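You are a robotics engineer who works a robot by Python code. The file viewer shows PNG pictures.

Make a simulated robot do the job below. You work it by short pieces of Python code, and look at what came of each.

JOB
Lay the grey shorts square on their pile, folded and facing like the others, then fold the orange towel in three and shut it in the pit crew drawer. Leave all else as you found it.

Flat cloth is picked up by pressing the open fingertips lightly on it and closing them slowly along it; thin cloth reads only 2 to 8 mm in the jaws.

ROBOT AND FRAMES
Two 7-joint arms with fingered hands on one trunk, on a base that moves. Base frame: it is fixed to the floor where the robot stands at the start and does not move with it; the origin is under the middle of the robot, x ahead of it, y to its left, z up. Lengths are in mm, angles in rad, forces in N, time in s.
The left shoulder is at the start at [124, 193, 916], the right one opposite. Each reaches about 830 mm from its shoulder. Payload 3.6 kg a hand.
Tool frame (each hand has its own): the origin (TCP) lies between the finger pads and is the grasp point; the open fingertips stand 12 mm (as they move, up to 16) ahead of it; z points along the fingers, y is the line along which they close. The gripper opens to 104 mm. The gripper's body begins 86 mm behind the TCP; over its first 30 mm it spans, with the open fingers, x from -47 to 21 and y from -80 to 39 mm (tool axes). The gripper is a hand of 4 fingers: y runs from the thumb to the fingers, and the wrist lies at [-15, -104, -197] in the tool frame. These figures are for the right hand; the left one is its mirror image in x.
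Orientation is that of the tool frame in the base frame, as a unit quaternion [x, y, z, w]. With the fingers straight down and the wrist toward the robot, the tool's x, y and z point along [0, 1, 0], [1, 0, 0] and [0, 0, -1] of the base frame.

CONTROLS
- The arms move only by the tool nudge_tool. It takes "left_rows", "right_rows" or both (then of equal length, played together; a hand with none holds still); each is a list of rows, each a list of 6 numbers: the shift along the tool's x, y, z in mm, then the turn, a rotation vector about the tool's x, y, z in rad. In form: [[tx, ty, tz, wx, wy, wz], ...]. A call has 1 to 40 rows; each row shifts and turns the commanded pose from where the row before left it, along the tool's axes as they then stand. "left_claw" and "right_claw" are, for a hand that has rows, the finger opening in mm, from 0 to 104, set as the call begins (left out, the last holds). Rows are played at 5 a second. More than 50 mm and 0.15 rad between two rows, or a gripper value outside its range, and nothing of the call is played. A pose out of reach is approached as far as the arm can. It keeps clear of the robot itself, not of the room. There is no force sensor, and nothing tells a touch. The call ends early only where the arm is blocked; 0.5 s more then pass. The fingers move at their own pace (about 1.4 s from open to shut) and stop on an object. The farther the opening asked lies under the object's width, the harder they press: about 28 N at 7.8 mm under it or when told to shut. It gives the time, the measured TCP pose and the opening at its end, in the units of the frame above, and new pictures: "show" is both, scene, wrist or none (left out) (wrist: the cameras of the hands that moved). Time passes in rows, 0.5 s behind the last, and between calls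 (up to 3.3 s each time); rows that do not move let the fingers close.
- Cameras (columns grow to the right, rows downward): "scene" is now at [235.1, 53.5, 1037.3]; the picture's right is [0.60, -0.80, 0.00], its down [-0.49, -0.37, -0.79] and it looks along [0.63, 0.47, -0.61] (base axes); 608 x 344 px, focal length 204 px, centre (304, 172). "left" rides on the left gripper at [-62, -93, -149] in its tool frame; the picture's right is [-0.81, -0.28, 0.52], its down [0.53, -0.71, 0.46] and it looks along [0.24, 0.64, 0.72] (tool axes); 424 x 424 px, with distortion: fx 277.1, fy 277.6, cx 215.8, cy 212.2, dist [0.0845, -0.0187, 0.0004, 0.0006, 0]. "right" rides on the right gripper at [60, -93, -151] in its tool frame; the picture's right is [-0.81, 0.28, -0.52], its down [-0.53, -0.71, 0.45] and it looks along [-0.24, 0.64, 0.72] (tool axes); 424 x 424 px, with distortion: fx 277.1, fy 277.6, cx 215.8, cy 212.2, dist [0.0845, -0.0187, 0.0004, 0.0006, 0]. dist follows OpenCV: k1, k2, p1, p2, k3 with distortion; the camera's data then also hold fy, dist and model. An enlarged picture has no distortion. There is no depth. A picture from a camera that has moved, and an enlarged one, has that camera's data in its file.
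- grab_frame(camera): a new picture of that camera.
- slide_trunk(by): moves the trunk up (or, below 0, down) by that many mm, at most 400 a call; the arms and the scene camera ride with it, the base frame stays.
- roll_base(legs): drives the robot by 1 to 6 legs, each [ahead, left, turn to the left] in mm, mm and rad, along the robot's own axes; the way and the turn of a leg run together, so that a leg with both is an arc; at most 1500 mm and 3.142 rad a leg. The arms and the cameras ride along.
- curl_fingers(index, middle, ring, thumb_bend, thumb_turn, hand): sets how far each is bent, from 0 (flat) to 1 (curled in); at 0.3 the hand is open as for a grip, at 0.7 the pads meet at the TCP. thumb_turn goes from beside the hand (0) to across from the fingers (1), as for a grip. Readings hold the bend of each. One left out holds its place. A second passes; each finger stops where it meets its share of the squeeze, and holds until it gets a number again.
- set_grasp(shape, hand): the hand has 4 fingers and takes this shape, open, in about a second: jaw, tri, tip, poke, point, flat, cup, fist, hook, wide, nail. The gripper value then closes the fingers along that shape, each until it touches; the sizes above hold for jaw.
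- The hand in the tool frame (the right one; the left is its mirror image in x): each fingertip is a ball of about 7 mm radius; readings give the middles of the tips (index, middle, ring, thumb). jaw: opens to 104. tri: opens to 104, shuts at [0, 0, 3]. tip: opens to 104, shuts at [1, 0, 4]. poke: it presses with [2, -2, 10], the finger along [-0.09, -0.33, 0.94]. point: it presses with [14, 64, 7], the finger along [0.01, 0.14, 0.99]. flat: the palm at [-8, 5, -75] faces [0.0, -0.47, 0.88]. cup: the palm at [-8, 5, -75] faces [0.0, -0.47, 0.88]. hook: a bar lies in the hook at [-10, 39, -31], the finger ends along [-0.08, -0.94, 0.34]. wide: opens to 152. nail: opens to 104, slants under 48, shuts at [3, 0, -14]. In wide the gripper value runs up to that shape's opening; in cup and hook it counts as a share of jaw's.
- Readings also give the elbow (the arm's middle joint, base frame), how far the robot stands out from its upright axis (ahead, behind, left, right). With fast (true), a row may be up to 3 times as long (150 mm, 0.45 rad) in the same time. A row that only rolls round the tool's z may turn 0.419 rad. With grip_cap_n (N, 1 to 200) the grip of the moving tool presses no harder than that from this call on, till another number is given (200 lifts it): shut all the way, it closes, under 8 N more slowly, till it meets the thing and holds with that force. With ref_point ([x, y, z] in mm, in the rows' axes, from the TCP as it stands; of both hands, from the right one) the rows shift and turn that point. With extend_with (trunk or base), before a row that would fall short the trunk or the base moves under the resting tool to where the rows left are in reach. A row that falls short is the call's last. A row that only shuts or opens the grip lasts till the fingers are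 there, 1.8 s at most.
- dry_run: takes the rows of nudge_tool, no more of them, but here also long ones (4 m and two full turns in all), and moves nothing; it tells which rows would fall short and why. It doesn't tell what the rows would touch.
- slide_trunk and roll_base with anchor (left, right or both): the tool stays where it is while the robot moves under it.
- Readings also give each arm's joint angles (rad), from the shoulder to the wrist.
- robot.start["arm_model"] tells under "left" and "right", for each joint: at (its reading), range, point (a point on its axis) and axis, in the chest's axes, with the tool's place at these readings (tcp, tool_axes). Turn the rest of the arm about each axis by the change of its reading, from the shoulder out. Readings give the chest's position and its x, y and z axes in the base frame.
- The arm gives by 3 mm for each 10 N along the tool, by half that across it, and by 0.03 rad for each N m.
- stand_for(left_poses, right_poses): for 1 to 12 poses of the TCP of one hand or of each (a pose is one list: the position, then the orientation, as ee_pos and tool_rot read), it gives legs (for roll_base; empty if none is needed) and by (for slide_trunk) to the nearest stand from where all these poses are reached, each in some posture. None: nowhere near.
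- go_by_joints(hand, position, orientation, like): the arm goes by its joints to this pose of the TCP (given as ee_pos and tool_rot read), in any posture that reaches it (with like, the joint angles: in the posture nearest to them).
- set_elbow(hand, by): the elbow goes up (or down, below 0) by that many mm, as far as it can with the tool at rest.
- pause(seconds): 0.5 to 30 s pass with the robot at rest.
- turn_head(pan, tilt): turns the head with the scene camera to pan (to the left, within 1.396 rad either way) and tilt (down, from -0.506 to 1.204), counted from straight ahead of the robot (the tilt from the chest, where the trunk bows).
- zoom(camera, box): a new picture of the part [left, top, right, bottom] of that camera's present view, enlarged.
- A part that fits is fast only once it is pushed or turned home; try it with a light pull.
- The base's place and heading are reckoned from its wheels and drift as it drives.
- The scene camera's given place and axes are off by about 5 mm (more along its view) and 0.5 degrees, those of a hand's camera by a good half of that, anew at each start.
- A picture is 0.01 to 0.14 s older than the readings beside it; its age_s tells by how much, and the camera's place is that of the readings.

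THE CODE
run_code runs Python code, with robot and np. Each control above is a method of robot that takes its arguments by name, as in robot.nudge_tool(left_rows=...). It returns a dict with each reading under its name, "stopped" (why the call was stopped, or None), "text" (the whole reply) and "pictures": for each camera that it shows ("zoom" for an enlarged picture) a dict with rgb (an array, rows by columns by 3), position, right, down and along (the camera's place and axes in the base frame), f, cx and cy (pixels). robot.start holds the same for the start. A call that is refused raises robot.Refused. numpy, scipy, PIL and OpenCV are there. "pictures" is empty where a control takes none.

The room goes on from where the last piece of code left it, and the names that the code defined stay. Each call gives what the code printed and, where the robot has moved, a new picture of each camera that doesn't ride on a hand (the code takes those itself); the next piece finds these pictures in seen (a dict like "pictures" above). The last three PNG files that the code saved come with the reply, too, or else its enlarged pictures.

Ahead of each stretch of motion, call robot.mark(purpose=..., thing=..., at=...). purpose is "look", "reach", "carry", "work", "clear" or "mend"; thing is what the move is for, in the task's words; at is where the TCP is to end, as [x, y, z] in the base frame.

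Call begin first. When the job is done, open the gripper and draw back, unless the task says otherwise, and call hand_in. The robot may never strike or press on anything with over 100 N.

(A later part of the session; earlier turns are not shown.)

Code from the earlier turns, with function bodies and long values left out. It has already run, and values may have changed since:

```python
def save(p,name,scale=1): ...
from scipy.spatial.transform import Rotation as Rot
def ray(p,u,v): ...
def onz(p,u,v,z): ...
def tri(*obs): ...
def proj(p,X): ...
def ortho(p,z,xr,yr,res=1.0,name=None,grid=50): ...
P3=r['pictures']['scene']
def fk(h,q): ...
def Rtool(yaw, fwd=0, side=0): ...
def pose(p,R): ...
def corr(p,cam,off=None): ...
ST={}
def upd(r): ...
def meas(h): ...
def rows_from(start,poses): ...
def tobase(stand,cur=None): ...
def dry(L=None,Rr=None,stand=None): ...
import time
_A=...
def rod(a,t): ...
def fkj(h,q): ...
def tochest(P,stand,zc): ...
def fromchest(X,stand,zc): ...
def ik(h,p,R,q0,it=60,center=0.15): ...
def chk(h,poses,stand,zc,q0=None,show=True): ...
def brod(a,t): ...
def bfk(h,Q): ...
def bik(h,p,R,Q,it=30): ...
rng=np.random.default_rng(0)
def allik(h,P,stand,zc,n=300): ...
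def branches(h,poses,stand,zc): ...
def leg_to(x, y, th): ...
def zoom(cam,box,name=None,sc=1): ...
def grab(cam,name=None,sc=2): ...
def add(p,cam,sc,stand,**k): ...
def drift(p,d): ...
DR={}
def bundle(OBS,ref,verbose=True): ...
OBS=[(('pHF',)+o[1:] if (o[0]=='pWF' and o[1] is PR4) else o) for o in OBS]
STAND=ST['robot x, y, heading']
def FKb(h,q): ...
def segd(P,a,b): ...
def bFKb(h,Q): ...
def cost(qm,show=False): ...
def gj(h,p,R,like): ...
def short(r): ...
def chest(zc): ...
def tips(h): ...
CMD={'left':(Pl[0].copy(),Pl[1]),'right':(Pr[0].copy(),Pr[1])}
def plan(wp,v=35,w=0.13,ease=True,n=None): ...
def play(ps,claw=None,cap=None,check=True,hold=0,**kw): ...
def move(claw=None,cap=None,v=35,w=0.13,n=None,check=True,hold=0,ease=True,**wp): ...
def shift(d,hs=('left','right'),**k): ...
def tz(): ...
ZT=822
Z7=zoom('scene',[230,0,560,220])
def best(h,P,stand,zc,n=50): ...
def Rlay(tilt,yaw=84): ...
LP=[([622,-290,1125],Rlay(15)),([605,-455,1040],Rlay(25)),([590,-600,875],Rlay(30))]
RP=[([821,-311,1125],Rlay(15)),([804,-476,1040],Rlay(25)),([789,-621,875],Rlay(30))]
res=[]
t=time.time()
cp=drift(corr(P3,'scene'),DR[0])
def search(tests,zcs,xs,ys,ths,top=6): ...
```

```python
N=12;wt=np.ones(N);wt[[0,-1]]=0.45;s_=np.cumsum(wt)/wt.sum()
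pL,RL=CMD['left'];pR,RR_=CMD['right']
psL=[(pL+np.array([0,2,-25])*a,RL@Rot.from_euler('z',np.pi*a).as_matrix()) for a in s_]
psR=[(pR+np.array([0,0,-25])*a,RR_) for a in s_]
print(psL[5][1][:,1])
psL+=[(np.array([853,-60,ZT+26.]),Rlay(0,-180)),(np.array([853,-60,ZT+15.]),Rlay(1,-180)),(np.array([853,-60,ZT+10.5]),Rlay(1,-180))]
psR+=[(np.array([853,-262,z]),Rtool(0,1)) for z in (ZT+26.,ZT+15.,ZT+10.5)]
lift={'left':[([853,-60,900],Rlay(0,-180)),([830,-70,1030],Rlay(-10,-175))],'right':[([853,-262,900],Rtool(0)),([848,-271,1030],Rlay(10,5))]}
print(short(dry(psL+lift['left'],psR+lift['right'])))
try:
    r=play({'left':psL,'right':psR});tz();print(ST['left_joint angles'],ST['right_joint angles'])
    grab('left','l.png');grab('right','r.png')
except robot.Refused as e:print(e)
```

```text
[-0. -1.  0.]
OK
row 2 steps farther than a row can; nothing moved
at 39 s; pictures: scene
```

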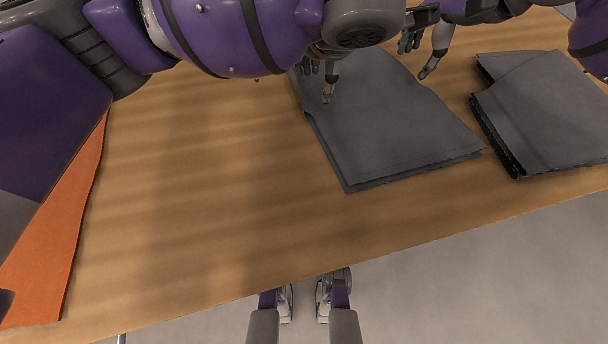

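```python
r=move(left=[([853,-61,ZT+58],Rlay(0,-60)),([853,-60,ZT+48],Rlay(0,-120)),([853,-60,ZT+32],Rlay(1,-180)),([853,-60,ZT+10.5],Rlay(1,-180))],
       right=[([853,-262,ZT+58],Rtool(0,1)),([853,-262,ZT+48],Rtool(0,1)),([853,-262,ZT+32],Rtool(0,1)),([853,-262,ZT+10.5],Rtool(0,1))],v=12,w=0.146)
tz();print(ST['left_joint angles'],ST['right_joint angles'])
grab('left','l.png');grab('right','r.png');0
```

```text
l t44.0 pos [852.7 -60.2 835.3] err [-0.3 -0.2  2.8] rot [-0.2 -0.1  0.2] open 59.2 bend [0.47, 0.47, 0.47, 0.47, 0.99]
r t44.0 pos [ 853.6 -261.9  835.6] err [0.6 0.1 3.1] rot [-0.1 -0.1 -0. ] open 60.0 bend [0.47, 0.47, 0.47, 0.47, 1.0]
   left tips z [830.9 832.6 836.4 831.9] y [ 36.9  37.2  36.8 -38.3]
   right tips z [832.9 831.4 835.8 831.6] y [ 37.   36.7  37.7 -37.8]
[1.951, 0.112, -1.41, 1.038, 1.965, -1.799, -1.85] [1.538, 1.091, -1.016, 1.998, 0.976, -1.108, 0.581]
at 44 s; pictures: scene, l.png, r.png
```

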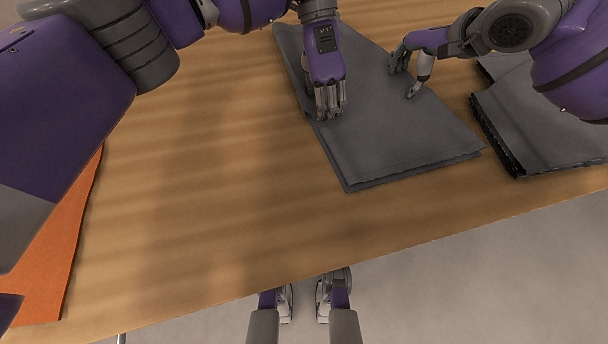

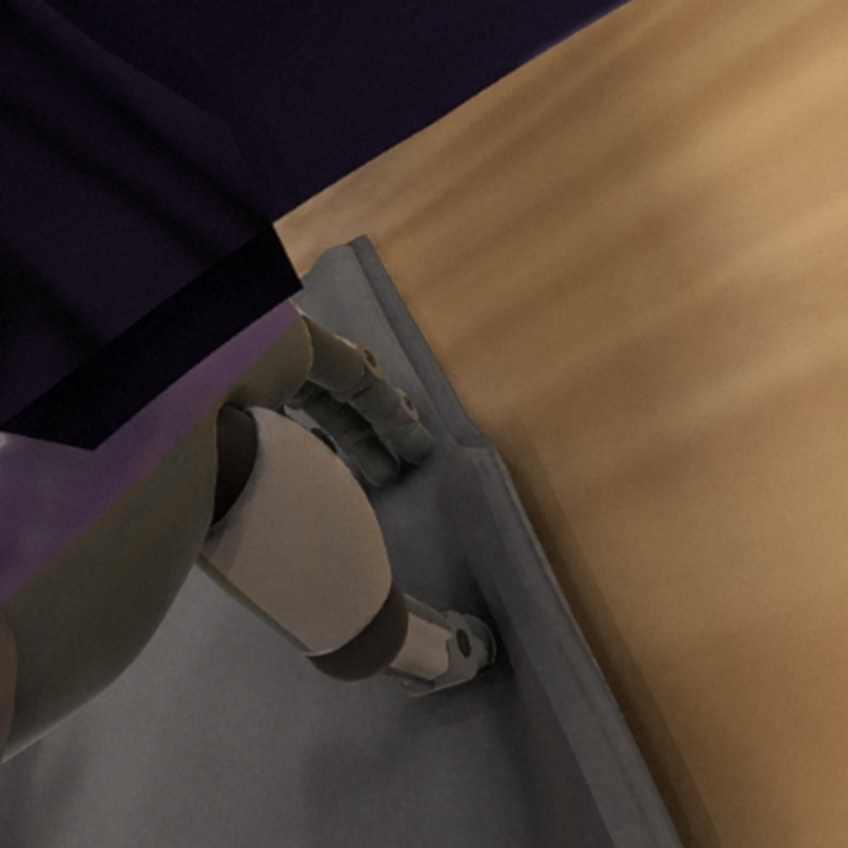

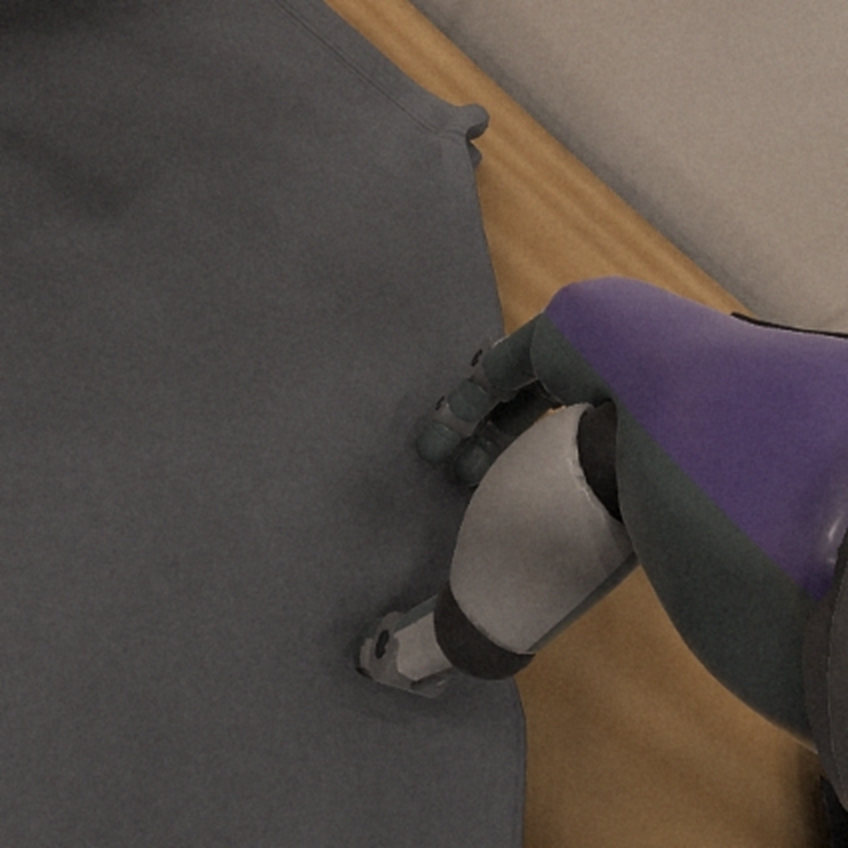

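```python
robot.mark(purpose='work',thing='pinch the grey shorts along the cross fold',at=[853,-160,834])
r=shift([0,0,0.8],n=1,hold=8,check=False,claw={'left':0,'right':0},cap=7.5);tz()
grab('left','l.png');grab('right','r.png');Z8=zoom('scene',[260,10,520,200],'z1.png',2)
```

```text
l t46.3 pos [852.3 -60.5 836.3] err [-0.7 -0.5  3. ] rot [-0.2 -0.1  0.2] open 6.8 bend [0.69, 0.69, 0.7, 0.62, 1.0]
r t46.3 pos [ 853.9 -261.7  836.4] err [0.9 0.3 3.1] rot [-0.1 -0.1 -0. ] open 5.6 bend [0.69, 0.69, 0.71, 0.66, 1.0]
   left tips z [832.  830.7 836.4 831.6] y [  6.3   7.6   8.3 -22.4]
   right tips z [831.2 831.9 835.9 831.8] y [  4.8   8.1   3.  -21. ]
at 47 s; pictures: scene, l.png, r.png, z1.png
```

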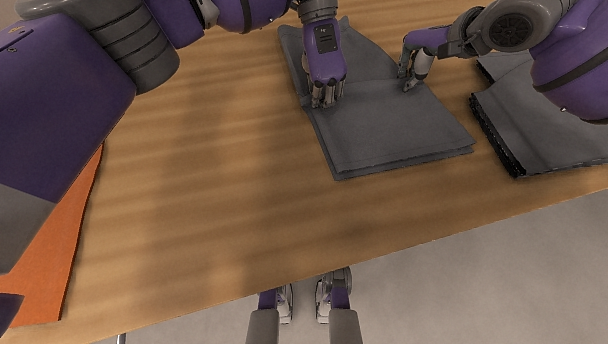

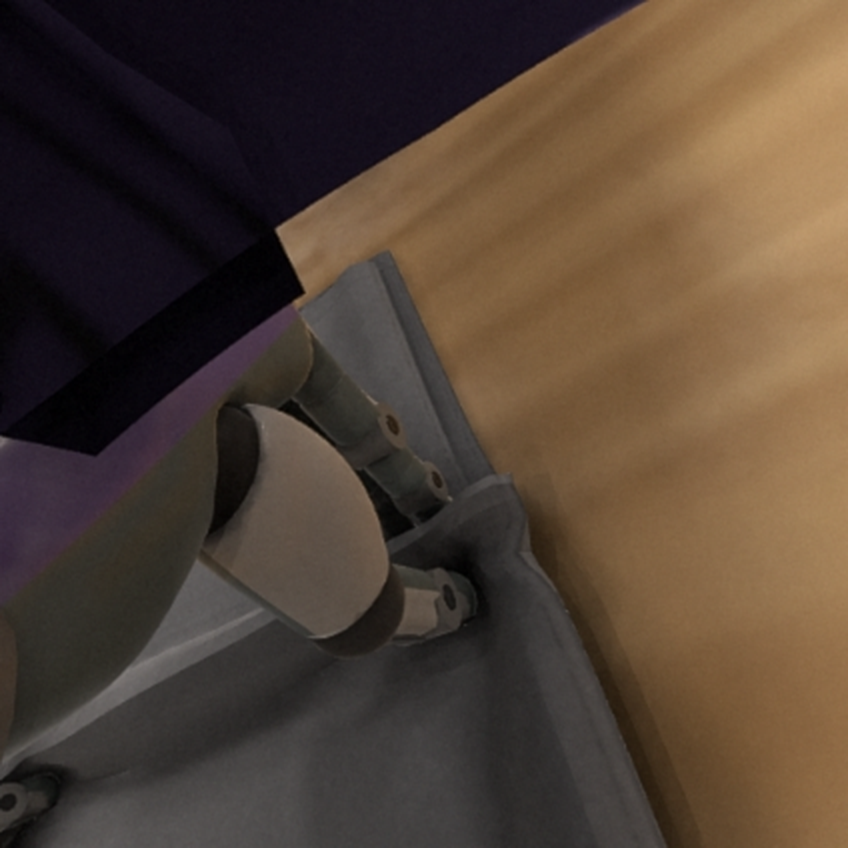

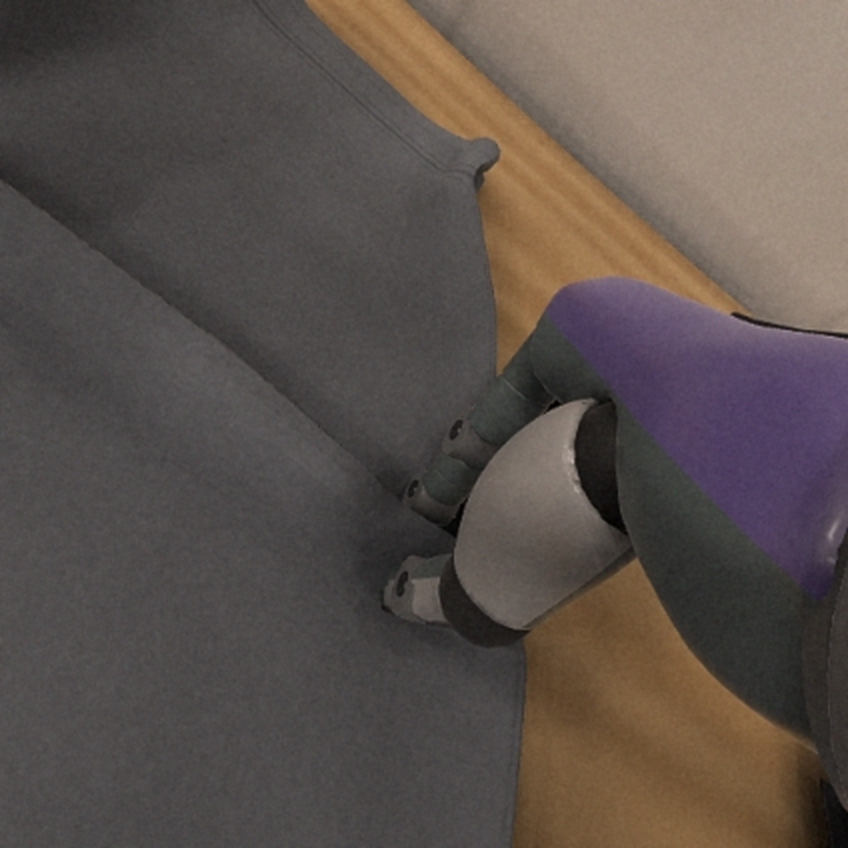

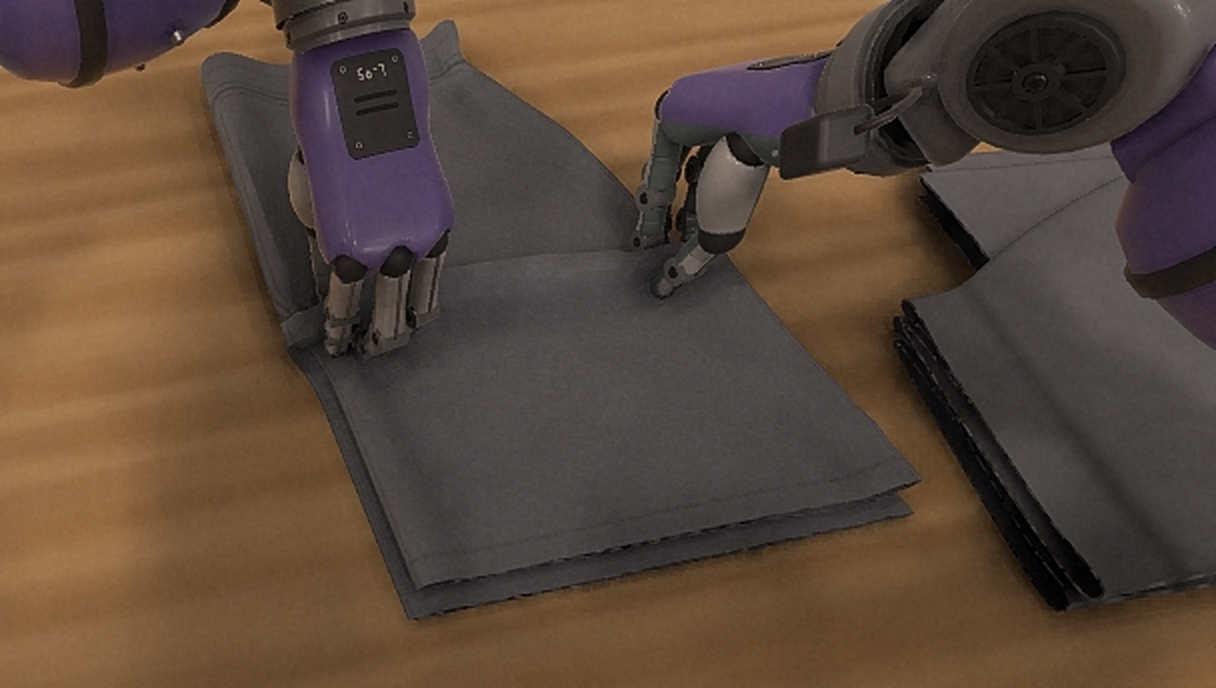

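```python
robot.mark(purpose='carry',thing='grey shorts to their pile',at=[700,-620,875])
ps=plan({'left':[([850,-60,905],Rlay(0,-180))],'right':[([858,-262,905],Rtool(0,1))]},v=16)
ps={h:[CMD[h]]*4+ps[h] for h in ps}
r=play(ps,claw={'left':0,'right':0},cap=25);tz()
grab('left','l.png');grab('right','r.png');Z8=zoom('scene',[260,10,520,200],'z1.png',2)
```

```text
l t49.7 pos [850.5 -60.6 904.5] err [ 0.5 -0.6 -0.5] rot [0.2 0.3 0.2] open 0.0 bend [0.71, 0.71, 0.71, 0.62, 1.0]
r t49.7 pos [ 858.4 -262.2  904.7] err [ 0.4 -0.2 -0.3] rot [0. 0. 0.] open 0.0 bend [0.7, 0.71, 0.71, 0.65, 1.0]
   left tips z [900.7 900.3 902.6 901.2] y [ -0.3  -0.1   0.4 -17.8]
   right tips z [901.1 900.  904.1 901.2] y [  0.6   2.5   0.6 -15.8]
at 50 s; pictures: scene, l.png, r.png, z1.png
```

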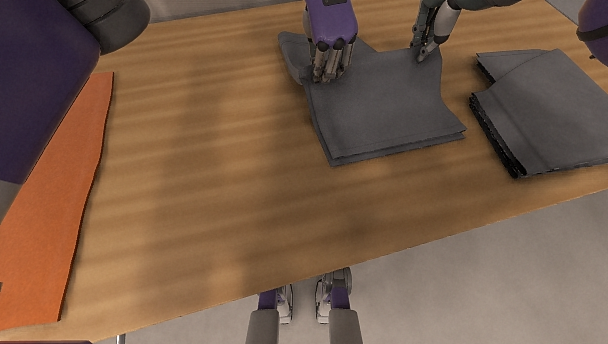

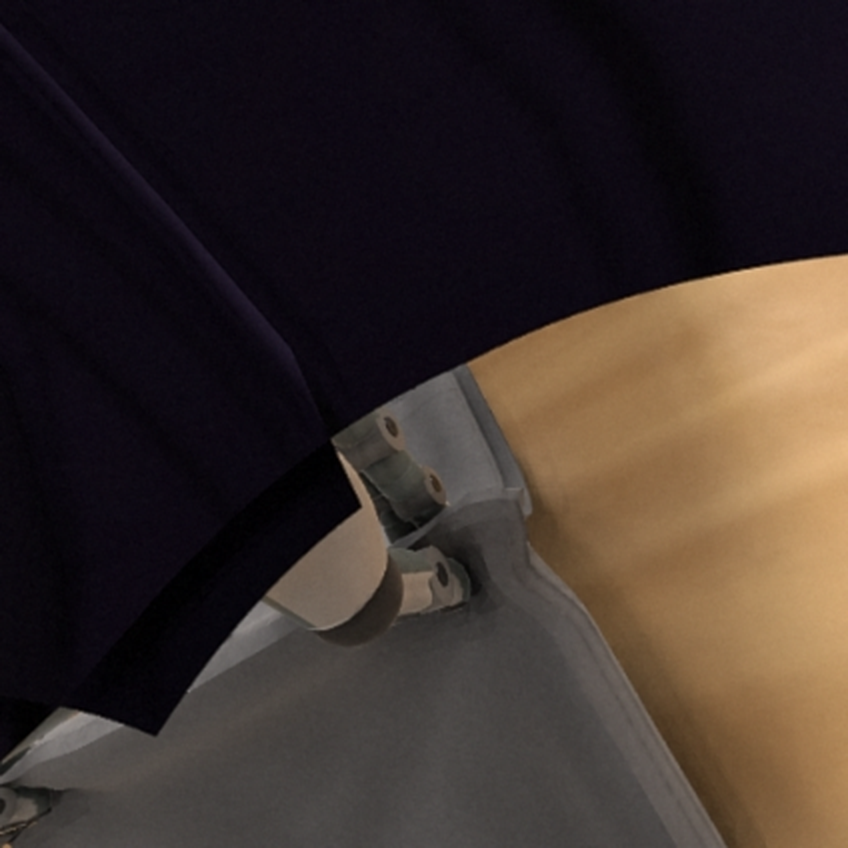

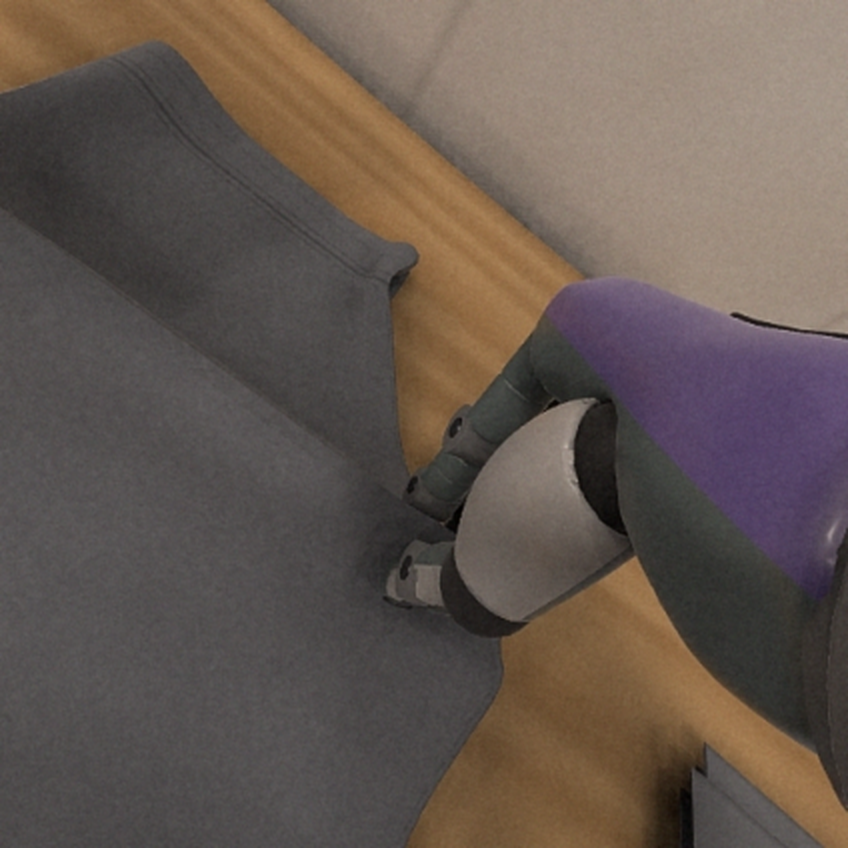

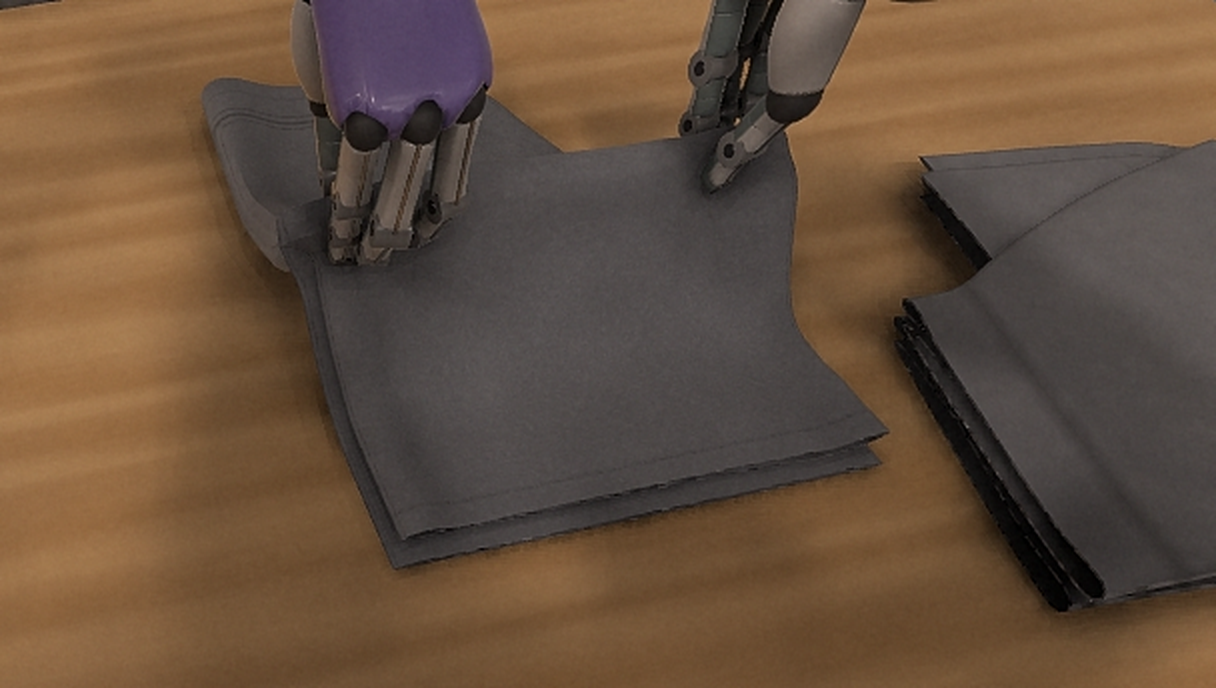

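```python
def hands(C,a,tilt,half=101,tl=None):
    # C: middle of the pinch line; a: heading of the waist side; tilt: fingers lean toward the waist side
    n=np.array([-np.sin(np.radians(a)),np.cos(np.radians(a)),0]);C=np.asarray(C,float)
    RL=Rlay(-(tilt if tl is None else tl),a-180);RR=Rlay(tilt,a)
    return (C+half*n-RL@[0,-9,3],RL),(C-half*n-RR@[0,-8,3],RR)
def both(lst):
    hs=[hands(*a) for a in lst];return dict(left=[h[0] for h in hs],right=[h[1] for h in hs])
r=move(**both([([845,-163,955],3,0),([825,-170,1010],12,0)]),v=25)
if r:
    r=upd(robot.slide_trunk(by=130));print(r['stopped'],r['chest position'])
    for h in CMD:print(h,meas(h)[0],ST[h+'_joint angles'],ST[h+'_opening']);CMD[h]=meas(h)
    tz();grab('left','l.png');grab('right','r.png');Z8=grab('scene','z1.png')
```

```text
l t51.5 pos [ 795.8  -73.5 1012.2] err [ 0.6 -0.4 -0.8] rot [ 0.  -0.2 -0.1] open 0.0 bend [0.71, 0.71, 0.71, 0.62, 1.0]
r t51.5 pos [ 854.6 -267.5 1012.5] err [ 0.8 -0.4 -0.5] rot [-0.2 -0.   0. ] open 0.0 bend [0.7, 0.71, 0.72, 0.65, 1.0]
None [437.5, 98.7, 1229.0]
left [ 796.1  -73.5 1141.4] [1.873, 0.033, -0.948, 1.164, 1.923, -2.012, -1.29] 0.0
right [ 855.5 -267.7 1141.1] [1.585, 0.836, -0.597, 1.735, 1.258, -1.627, 0.145] 0.0
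   left tips z [1137.6 1136.8 1139.6 1138.8] y [ -0.3   1.4   0.4 -18.3]
   right tips z [1137.4 1136.4 1140.4 1138.2] y [  2.    2.5   0.6 -15.7]
at 56 s; pictures: scene, l.png, r.png, z1.png
```

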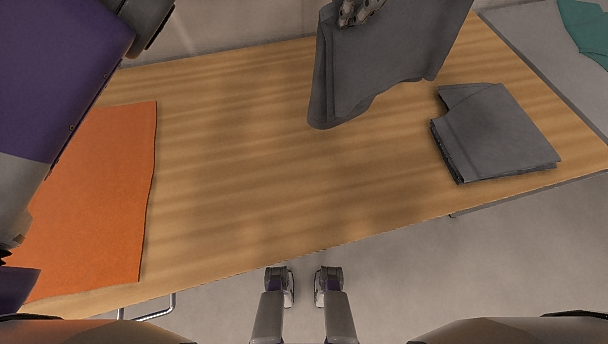

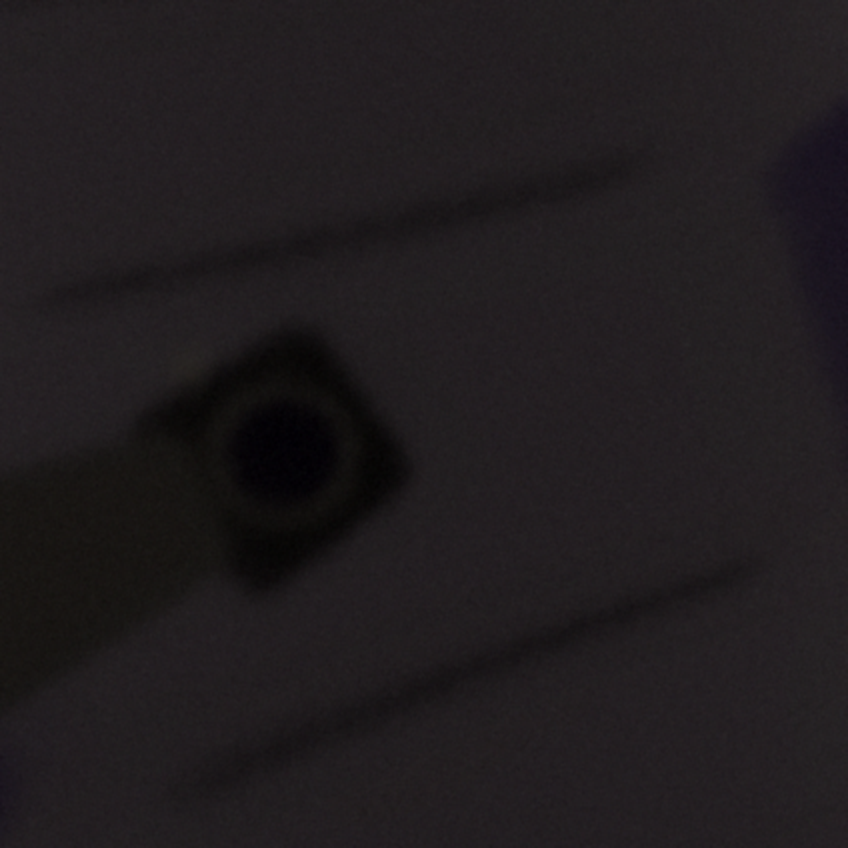

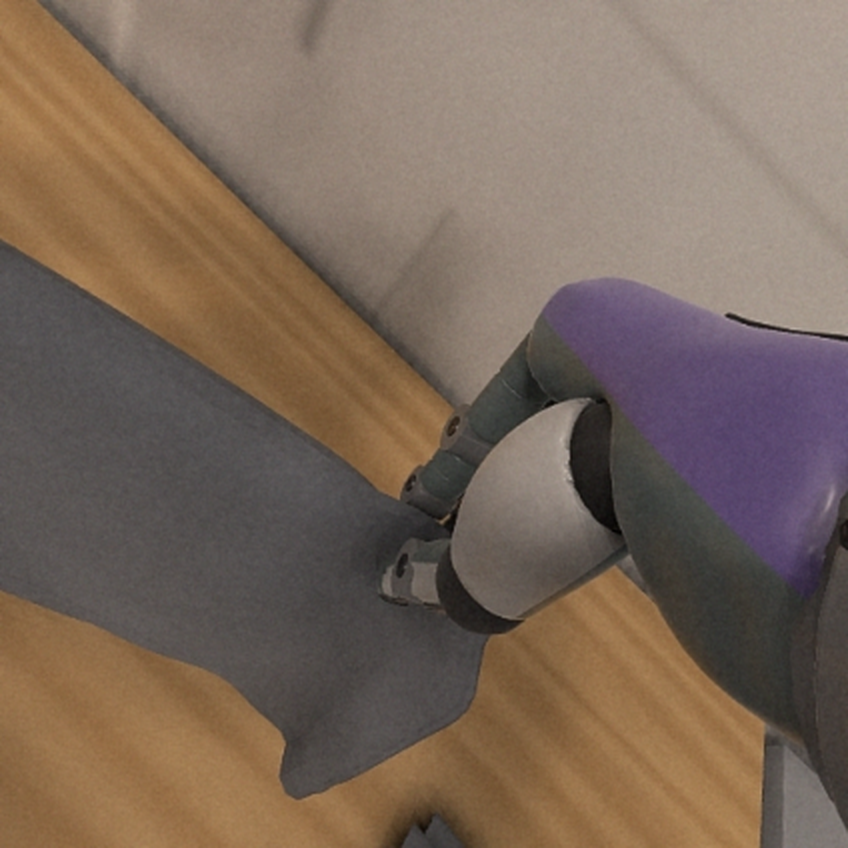

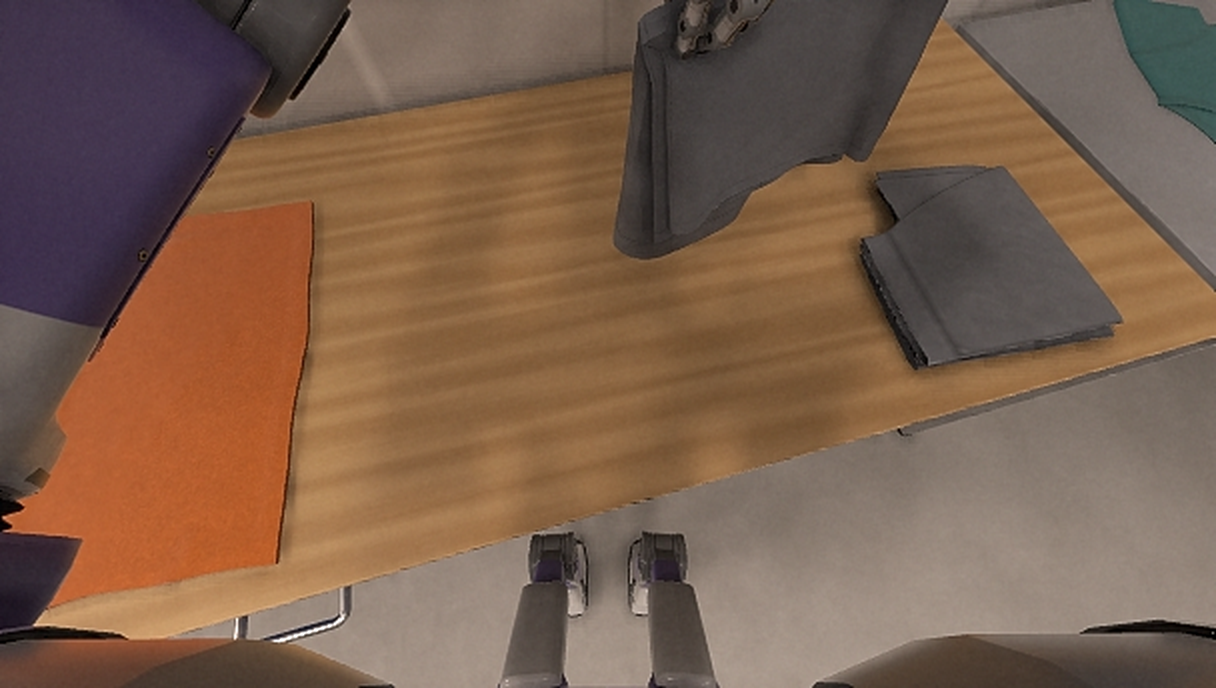

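```python
Z9=zoom('scene',[420,70,580,195],'z1.png',2);Z10=zoom('scene',[290,0,490,140],'z2.png',2)
c=corr(Z8,'scene')
for n,(u,v) in dict(waist=(640,258),hemIn=(668,235),hemOut=(862,160)).items():
    o,d=ray(c,u/2,v/2);nrm=np.array([np.cos(np.radians(12)),np.sin(np.radians(12)),0])
    print(n,[(o+d*((np.array([825,-170,0])-o)@nrm+k)/(d@nrm)).round() for k in(-15,0,15)])
FIN=[280,-580,0.25];lg=leg_to(*FIN);print(lg)
def arc(lg,n=8):
    c=ST['robot x, y, heading'];out=[]
    for s_ in np.linspace(0,1,n+1)[1:]:
        w=lg[2]*s_;V=np.array([[np.sin(w),-(1-np.cos(w))],[1-np.cos(w),np.sin(w)]])/w if abs(w)>1e-9 else np.eye(2)
        out.append(np.r_[c[:2]+Rot.from_euler('z',c[2]).as_matrix()[:2,:2]@V@np.array(lg[:2])*s_,c[2]+w])
    return np.array(out)
print(arc(lg))
for h,Ps in both([([725,-280,1135],84,5),([715,-400,1060],84,15),([700,-520,960],84,25),([690,-615,875],84,30),([685,-680,920],84,30)]).items():
    print(h,[round(float(best(h,P,FIN,1229,100)[0]),2) for P in Ps])
```

```text
waist [array([784., -47., 923.]), array([801., -55., 897.]), array([818., -63., 871.])]
hemIn [array([791., -81., 942.]), array([808., -92., 918.]), array([ 826., -102.,  893.])]
hemOut [array([ 857., -392.,  904.]), array([ 879., -423.,  877.]), array([ 901., -454.,  850.])]
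[-101.7717310532736, -701.5568154135095, 0.548]
[[ 361.963   28.87    -0.229]
 [ 332.475  -54.674   -0.161]
 [ 308.775 -140.04    -0.092]
 [ 290.973 -226.828   -0.024]
 [ 279.154 -314.631    0.045]
 [ 273.372 -403.038    0.113]
 [ 273.654 -491.632    0.182]
 [ 280.    -580.       0.25 ]]
left [0.5, 0.65, 0.66, 0.41, 0.19]
right [0.37, 0.95, 1.14, 0.98, 0.84]
at 57 s; pictures: z1.png, z2.png
```

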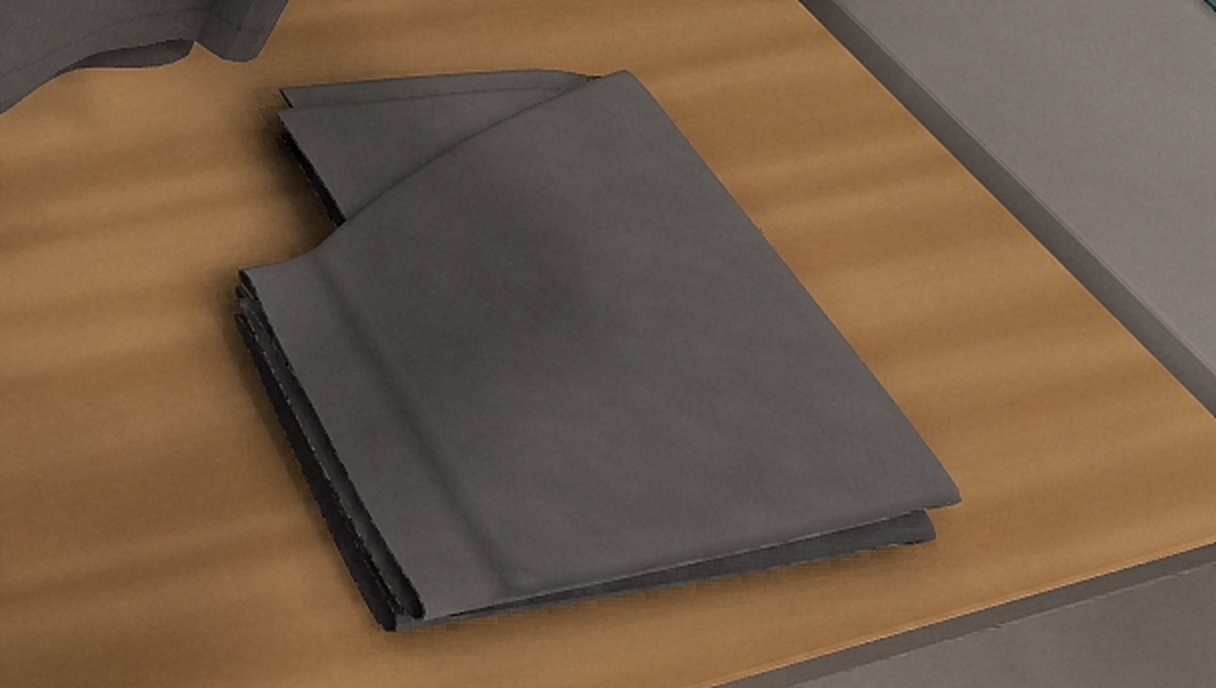

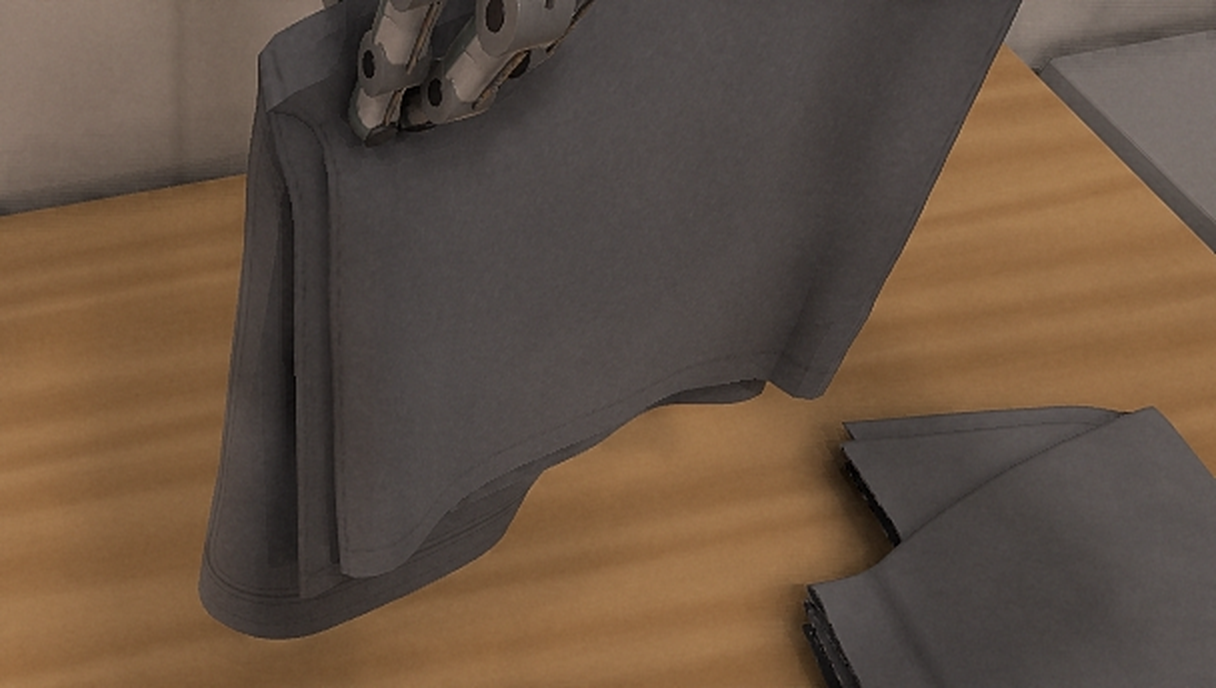

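```python
add(Z9,'scene',2,1,pWF=(242,269),pWN=(424,618),pHF=(277,110),pHF0=(279,88),pWN0=(389,631),pFN=(960,497),pFF=(627,71))
robot.mark(purpose='carry',thing='grey shorts to their pile',at=[700,-620,875])
r=upd(robot.roll_base(legs=[lg]));print(r['stopped'],r['time'],r['robot x, y, heading'])
for h in CMD:print(h,meas(h)[0],ST[h+'_joint angles'],ST[h+'_opening']);CMD[h]=meas(h)
P11=r['pictures']['scene'];save(P11,'s1.png',2);STAND=ST['robot x, y, heading'];ZC=1229
```

```text
None 63.5 [276.6, -602.2, 0.255]
left [ 710.3 -548.7 1142.7] [1.876, 0.031, -0.946, 1.162, 1.923, -2.014, -1.29] 0.0
right [ 862.9 -682.4 1142.5] [1.588, 0.838, -0.599, 1.735, 1.258, -1.628, 0.147] 0.0
at 64 s; pictures: scene, s1.png
```

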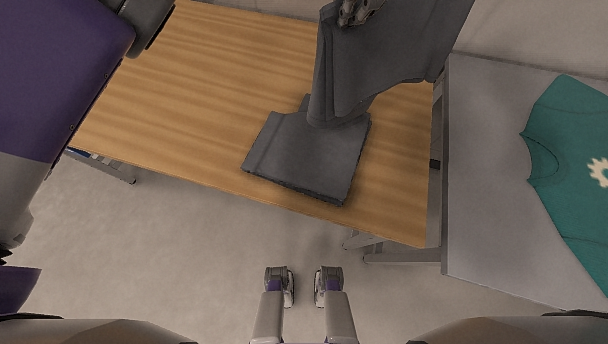

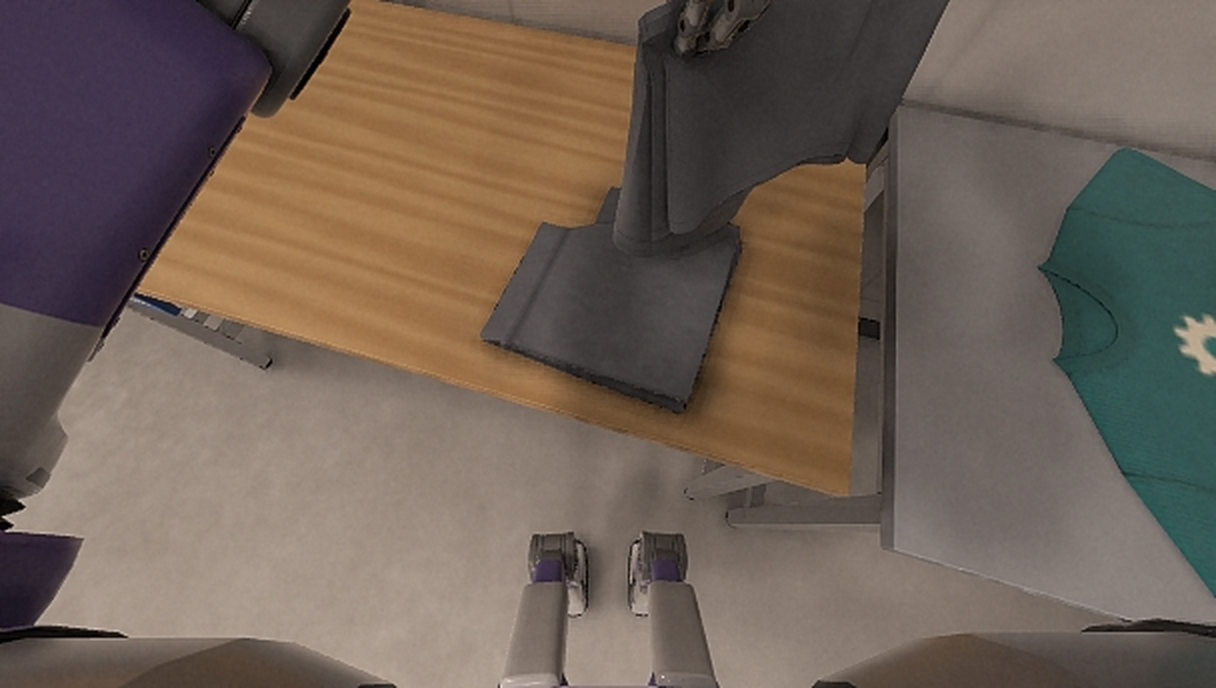

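```python
Z11=zoom('scene',[225,80,390,215],'z1.png',2)
ortho(corr(Z11,'scene'),846,(520,950),(-720,-300),0.5,'o1.png');0
```

```text
at 64 s; pictures: z1.png, o1.png
```

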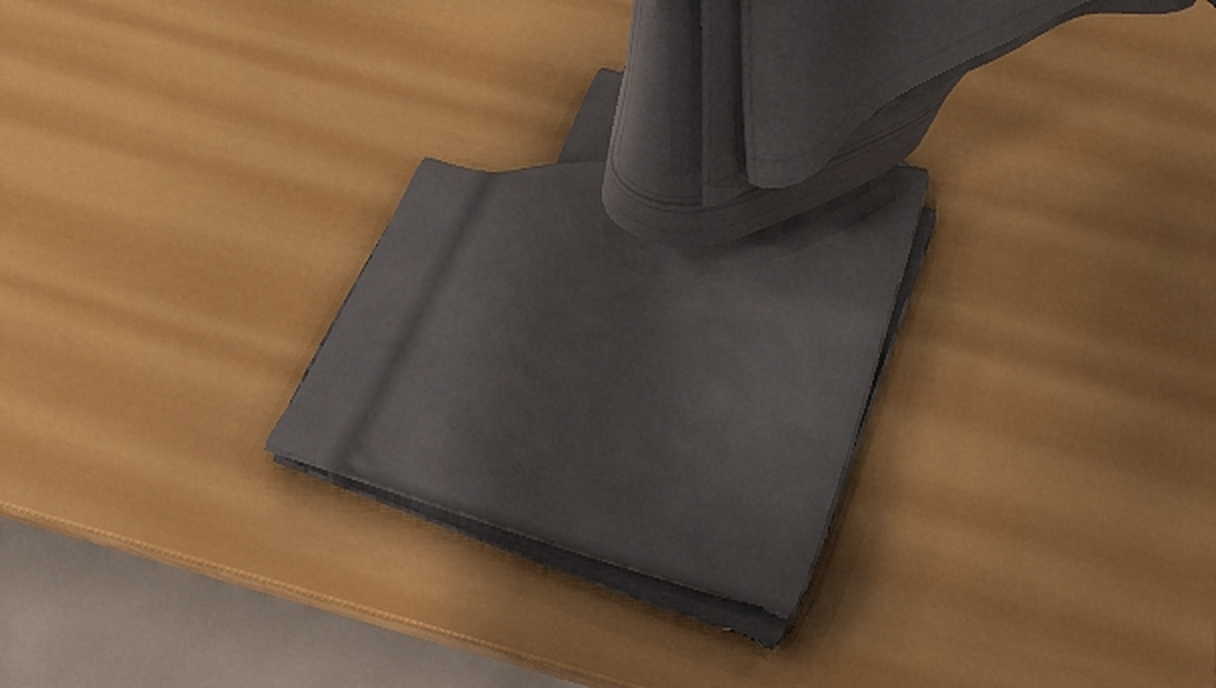

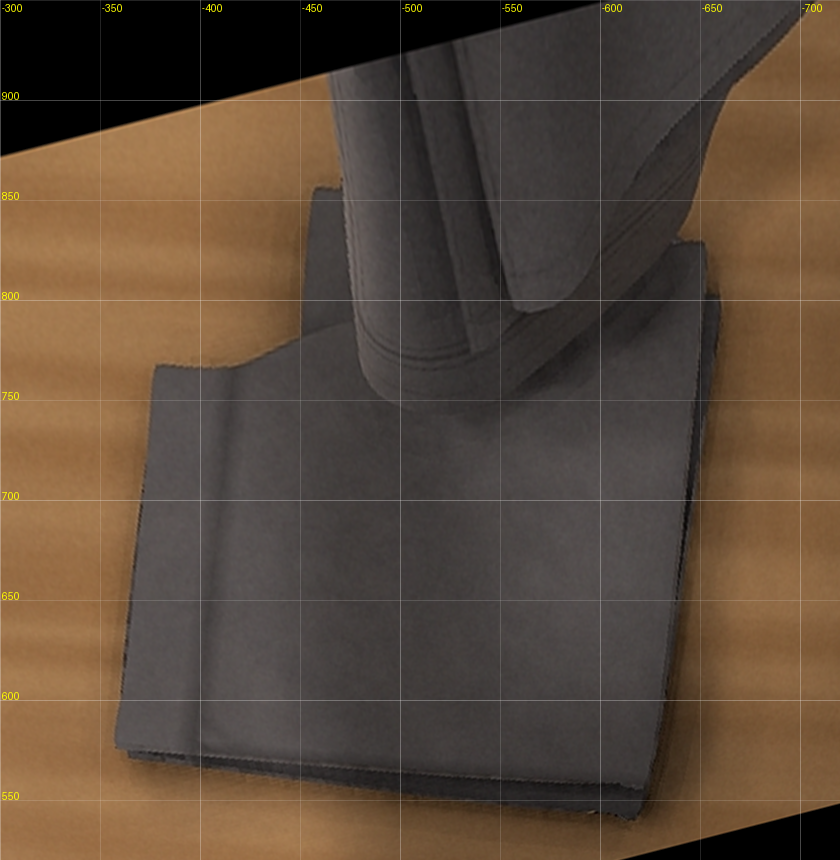

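```python
add(Z11,'scene',2,2,pWF=(426,157),pWN=(265,448),pHF=(600,69),pFN=(789,617),pFF=(928,170))
LM=bundle(OBS,2,False)
for k in('pWF','pWN','pHF','pFN','pFF','pWN0'):print(k,LM[k].round(1))
print('fold dir',np.degrees(np.arctan2(*(LM['pFF']-LM['pFN'])[[1,0]])),'waist dir',np.degrees(np.arctan2(*(LM['pWF']-LM['pWN'])[[1,0]])),'near',np.degrees(np.arctan2(*(LM['pWN']-LM['pFN'])[[1,0]])))
```

```text
scene [0.139 2.365 4.924] [-0.369  0.103  0.276]
left [-2.968  0.041  1.234] [ 0.174 -0.085  0.042]
right [-0.44  -0.727 -3.042] [0.238 0.086 0.176]
drift 0 [-5.672 -3.345  0.005]
drift 1 [-8.144 -5.662  0.009]
rms 1.040231541172673
pWF [ 768.2 -378.1  845.5]
pWN [ 577.7 -356.3  842.7]
pHF [ 859.1 -456.5  843.1]
pFN [ 556.6 -621.2  849.1]
pFF [ 825.1 -651.4  849.1]
pWN0 [ 578.9 -354.7  825.4]
fold dir -6.407316150514338 waist dir -6.542537514380611 near 85.4336756145317
at 64 s; pictures: none, as the robot has not moved
```

```python
A_=83.6;wdir=np.array([np.cos(np.radians(A_)),np.sin(np.radians(A_)),0]);CF=np.array([693.7,-612,846.])
def sh(s_,h_,t): return (CF-s_*wdir+[0,0,h_],A_,t)
wp=[([775,-480,1142],62,0),([745,-330,1138],80,2),sh(-325,280,4),sh(-300,240,7),sh(-255,206,11),sh(-210,185,15),sh(-165,165,19),sh(-120,133,23)]
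rest=[sh(-60,80,29),sh(-20,42,33),sh(0,23,35)]
ps=plan(both(wp),v=28,w=0.1);e=both(rest);print(len(ps['left']))
d=short(dry(ps['left'][::2]+e['left'],ps['right'][::2]+e['right']));print(d)
if d=='OK':
    r=play(ps);tz();print(ST['left_joint angles'],ST['right_joint angles'])
    grab('left','l.png');grab('right','r.png');Z12=zoom('scene',[170,40,410,230],'z1.png',2)
```

```text
25
OK
l t69.8 pos [ 605.5 -490.1  978.1] err [-0.2  0.8 -0.1] rot [0.1 0.3 0.3] open 0.0 bend [0.71, 0.71, 0.71, 0.63, 1.0]
r t69.8 pos [ 807.4 -496.9  985.4] err [-0.7  1.   0.5] rot [ 0.   0.2 -0.1] open 0.0 bend [0.7, 0.71, 0.72, 0.66, 1.0]
   left tips z [976.1 974.1 976.8 982.4] y [ -1.5   0.7   0.7 -17.5]
   right tips z [982.7 981.3 985.  976.2] y [  2.6   0.1   0.6 -14.2]
[1.735, 0.51, -1.388, 2.105, 1.513, -1.506, -0.368] [1.299, 0.703, -0.906, 1.679, 1.607, -0.857, -0.595]
at 70 s; pictures: scene, l.png, r.png, z1.png
```

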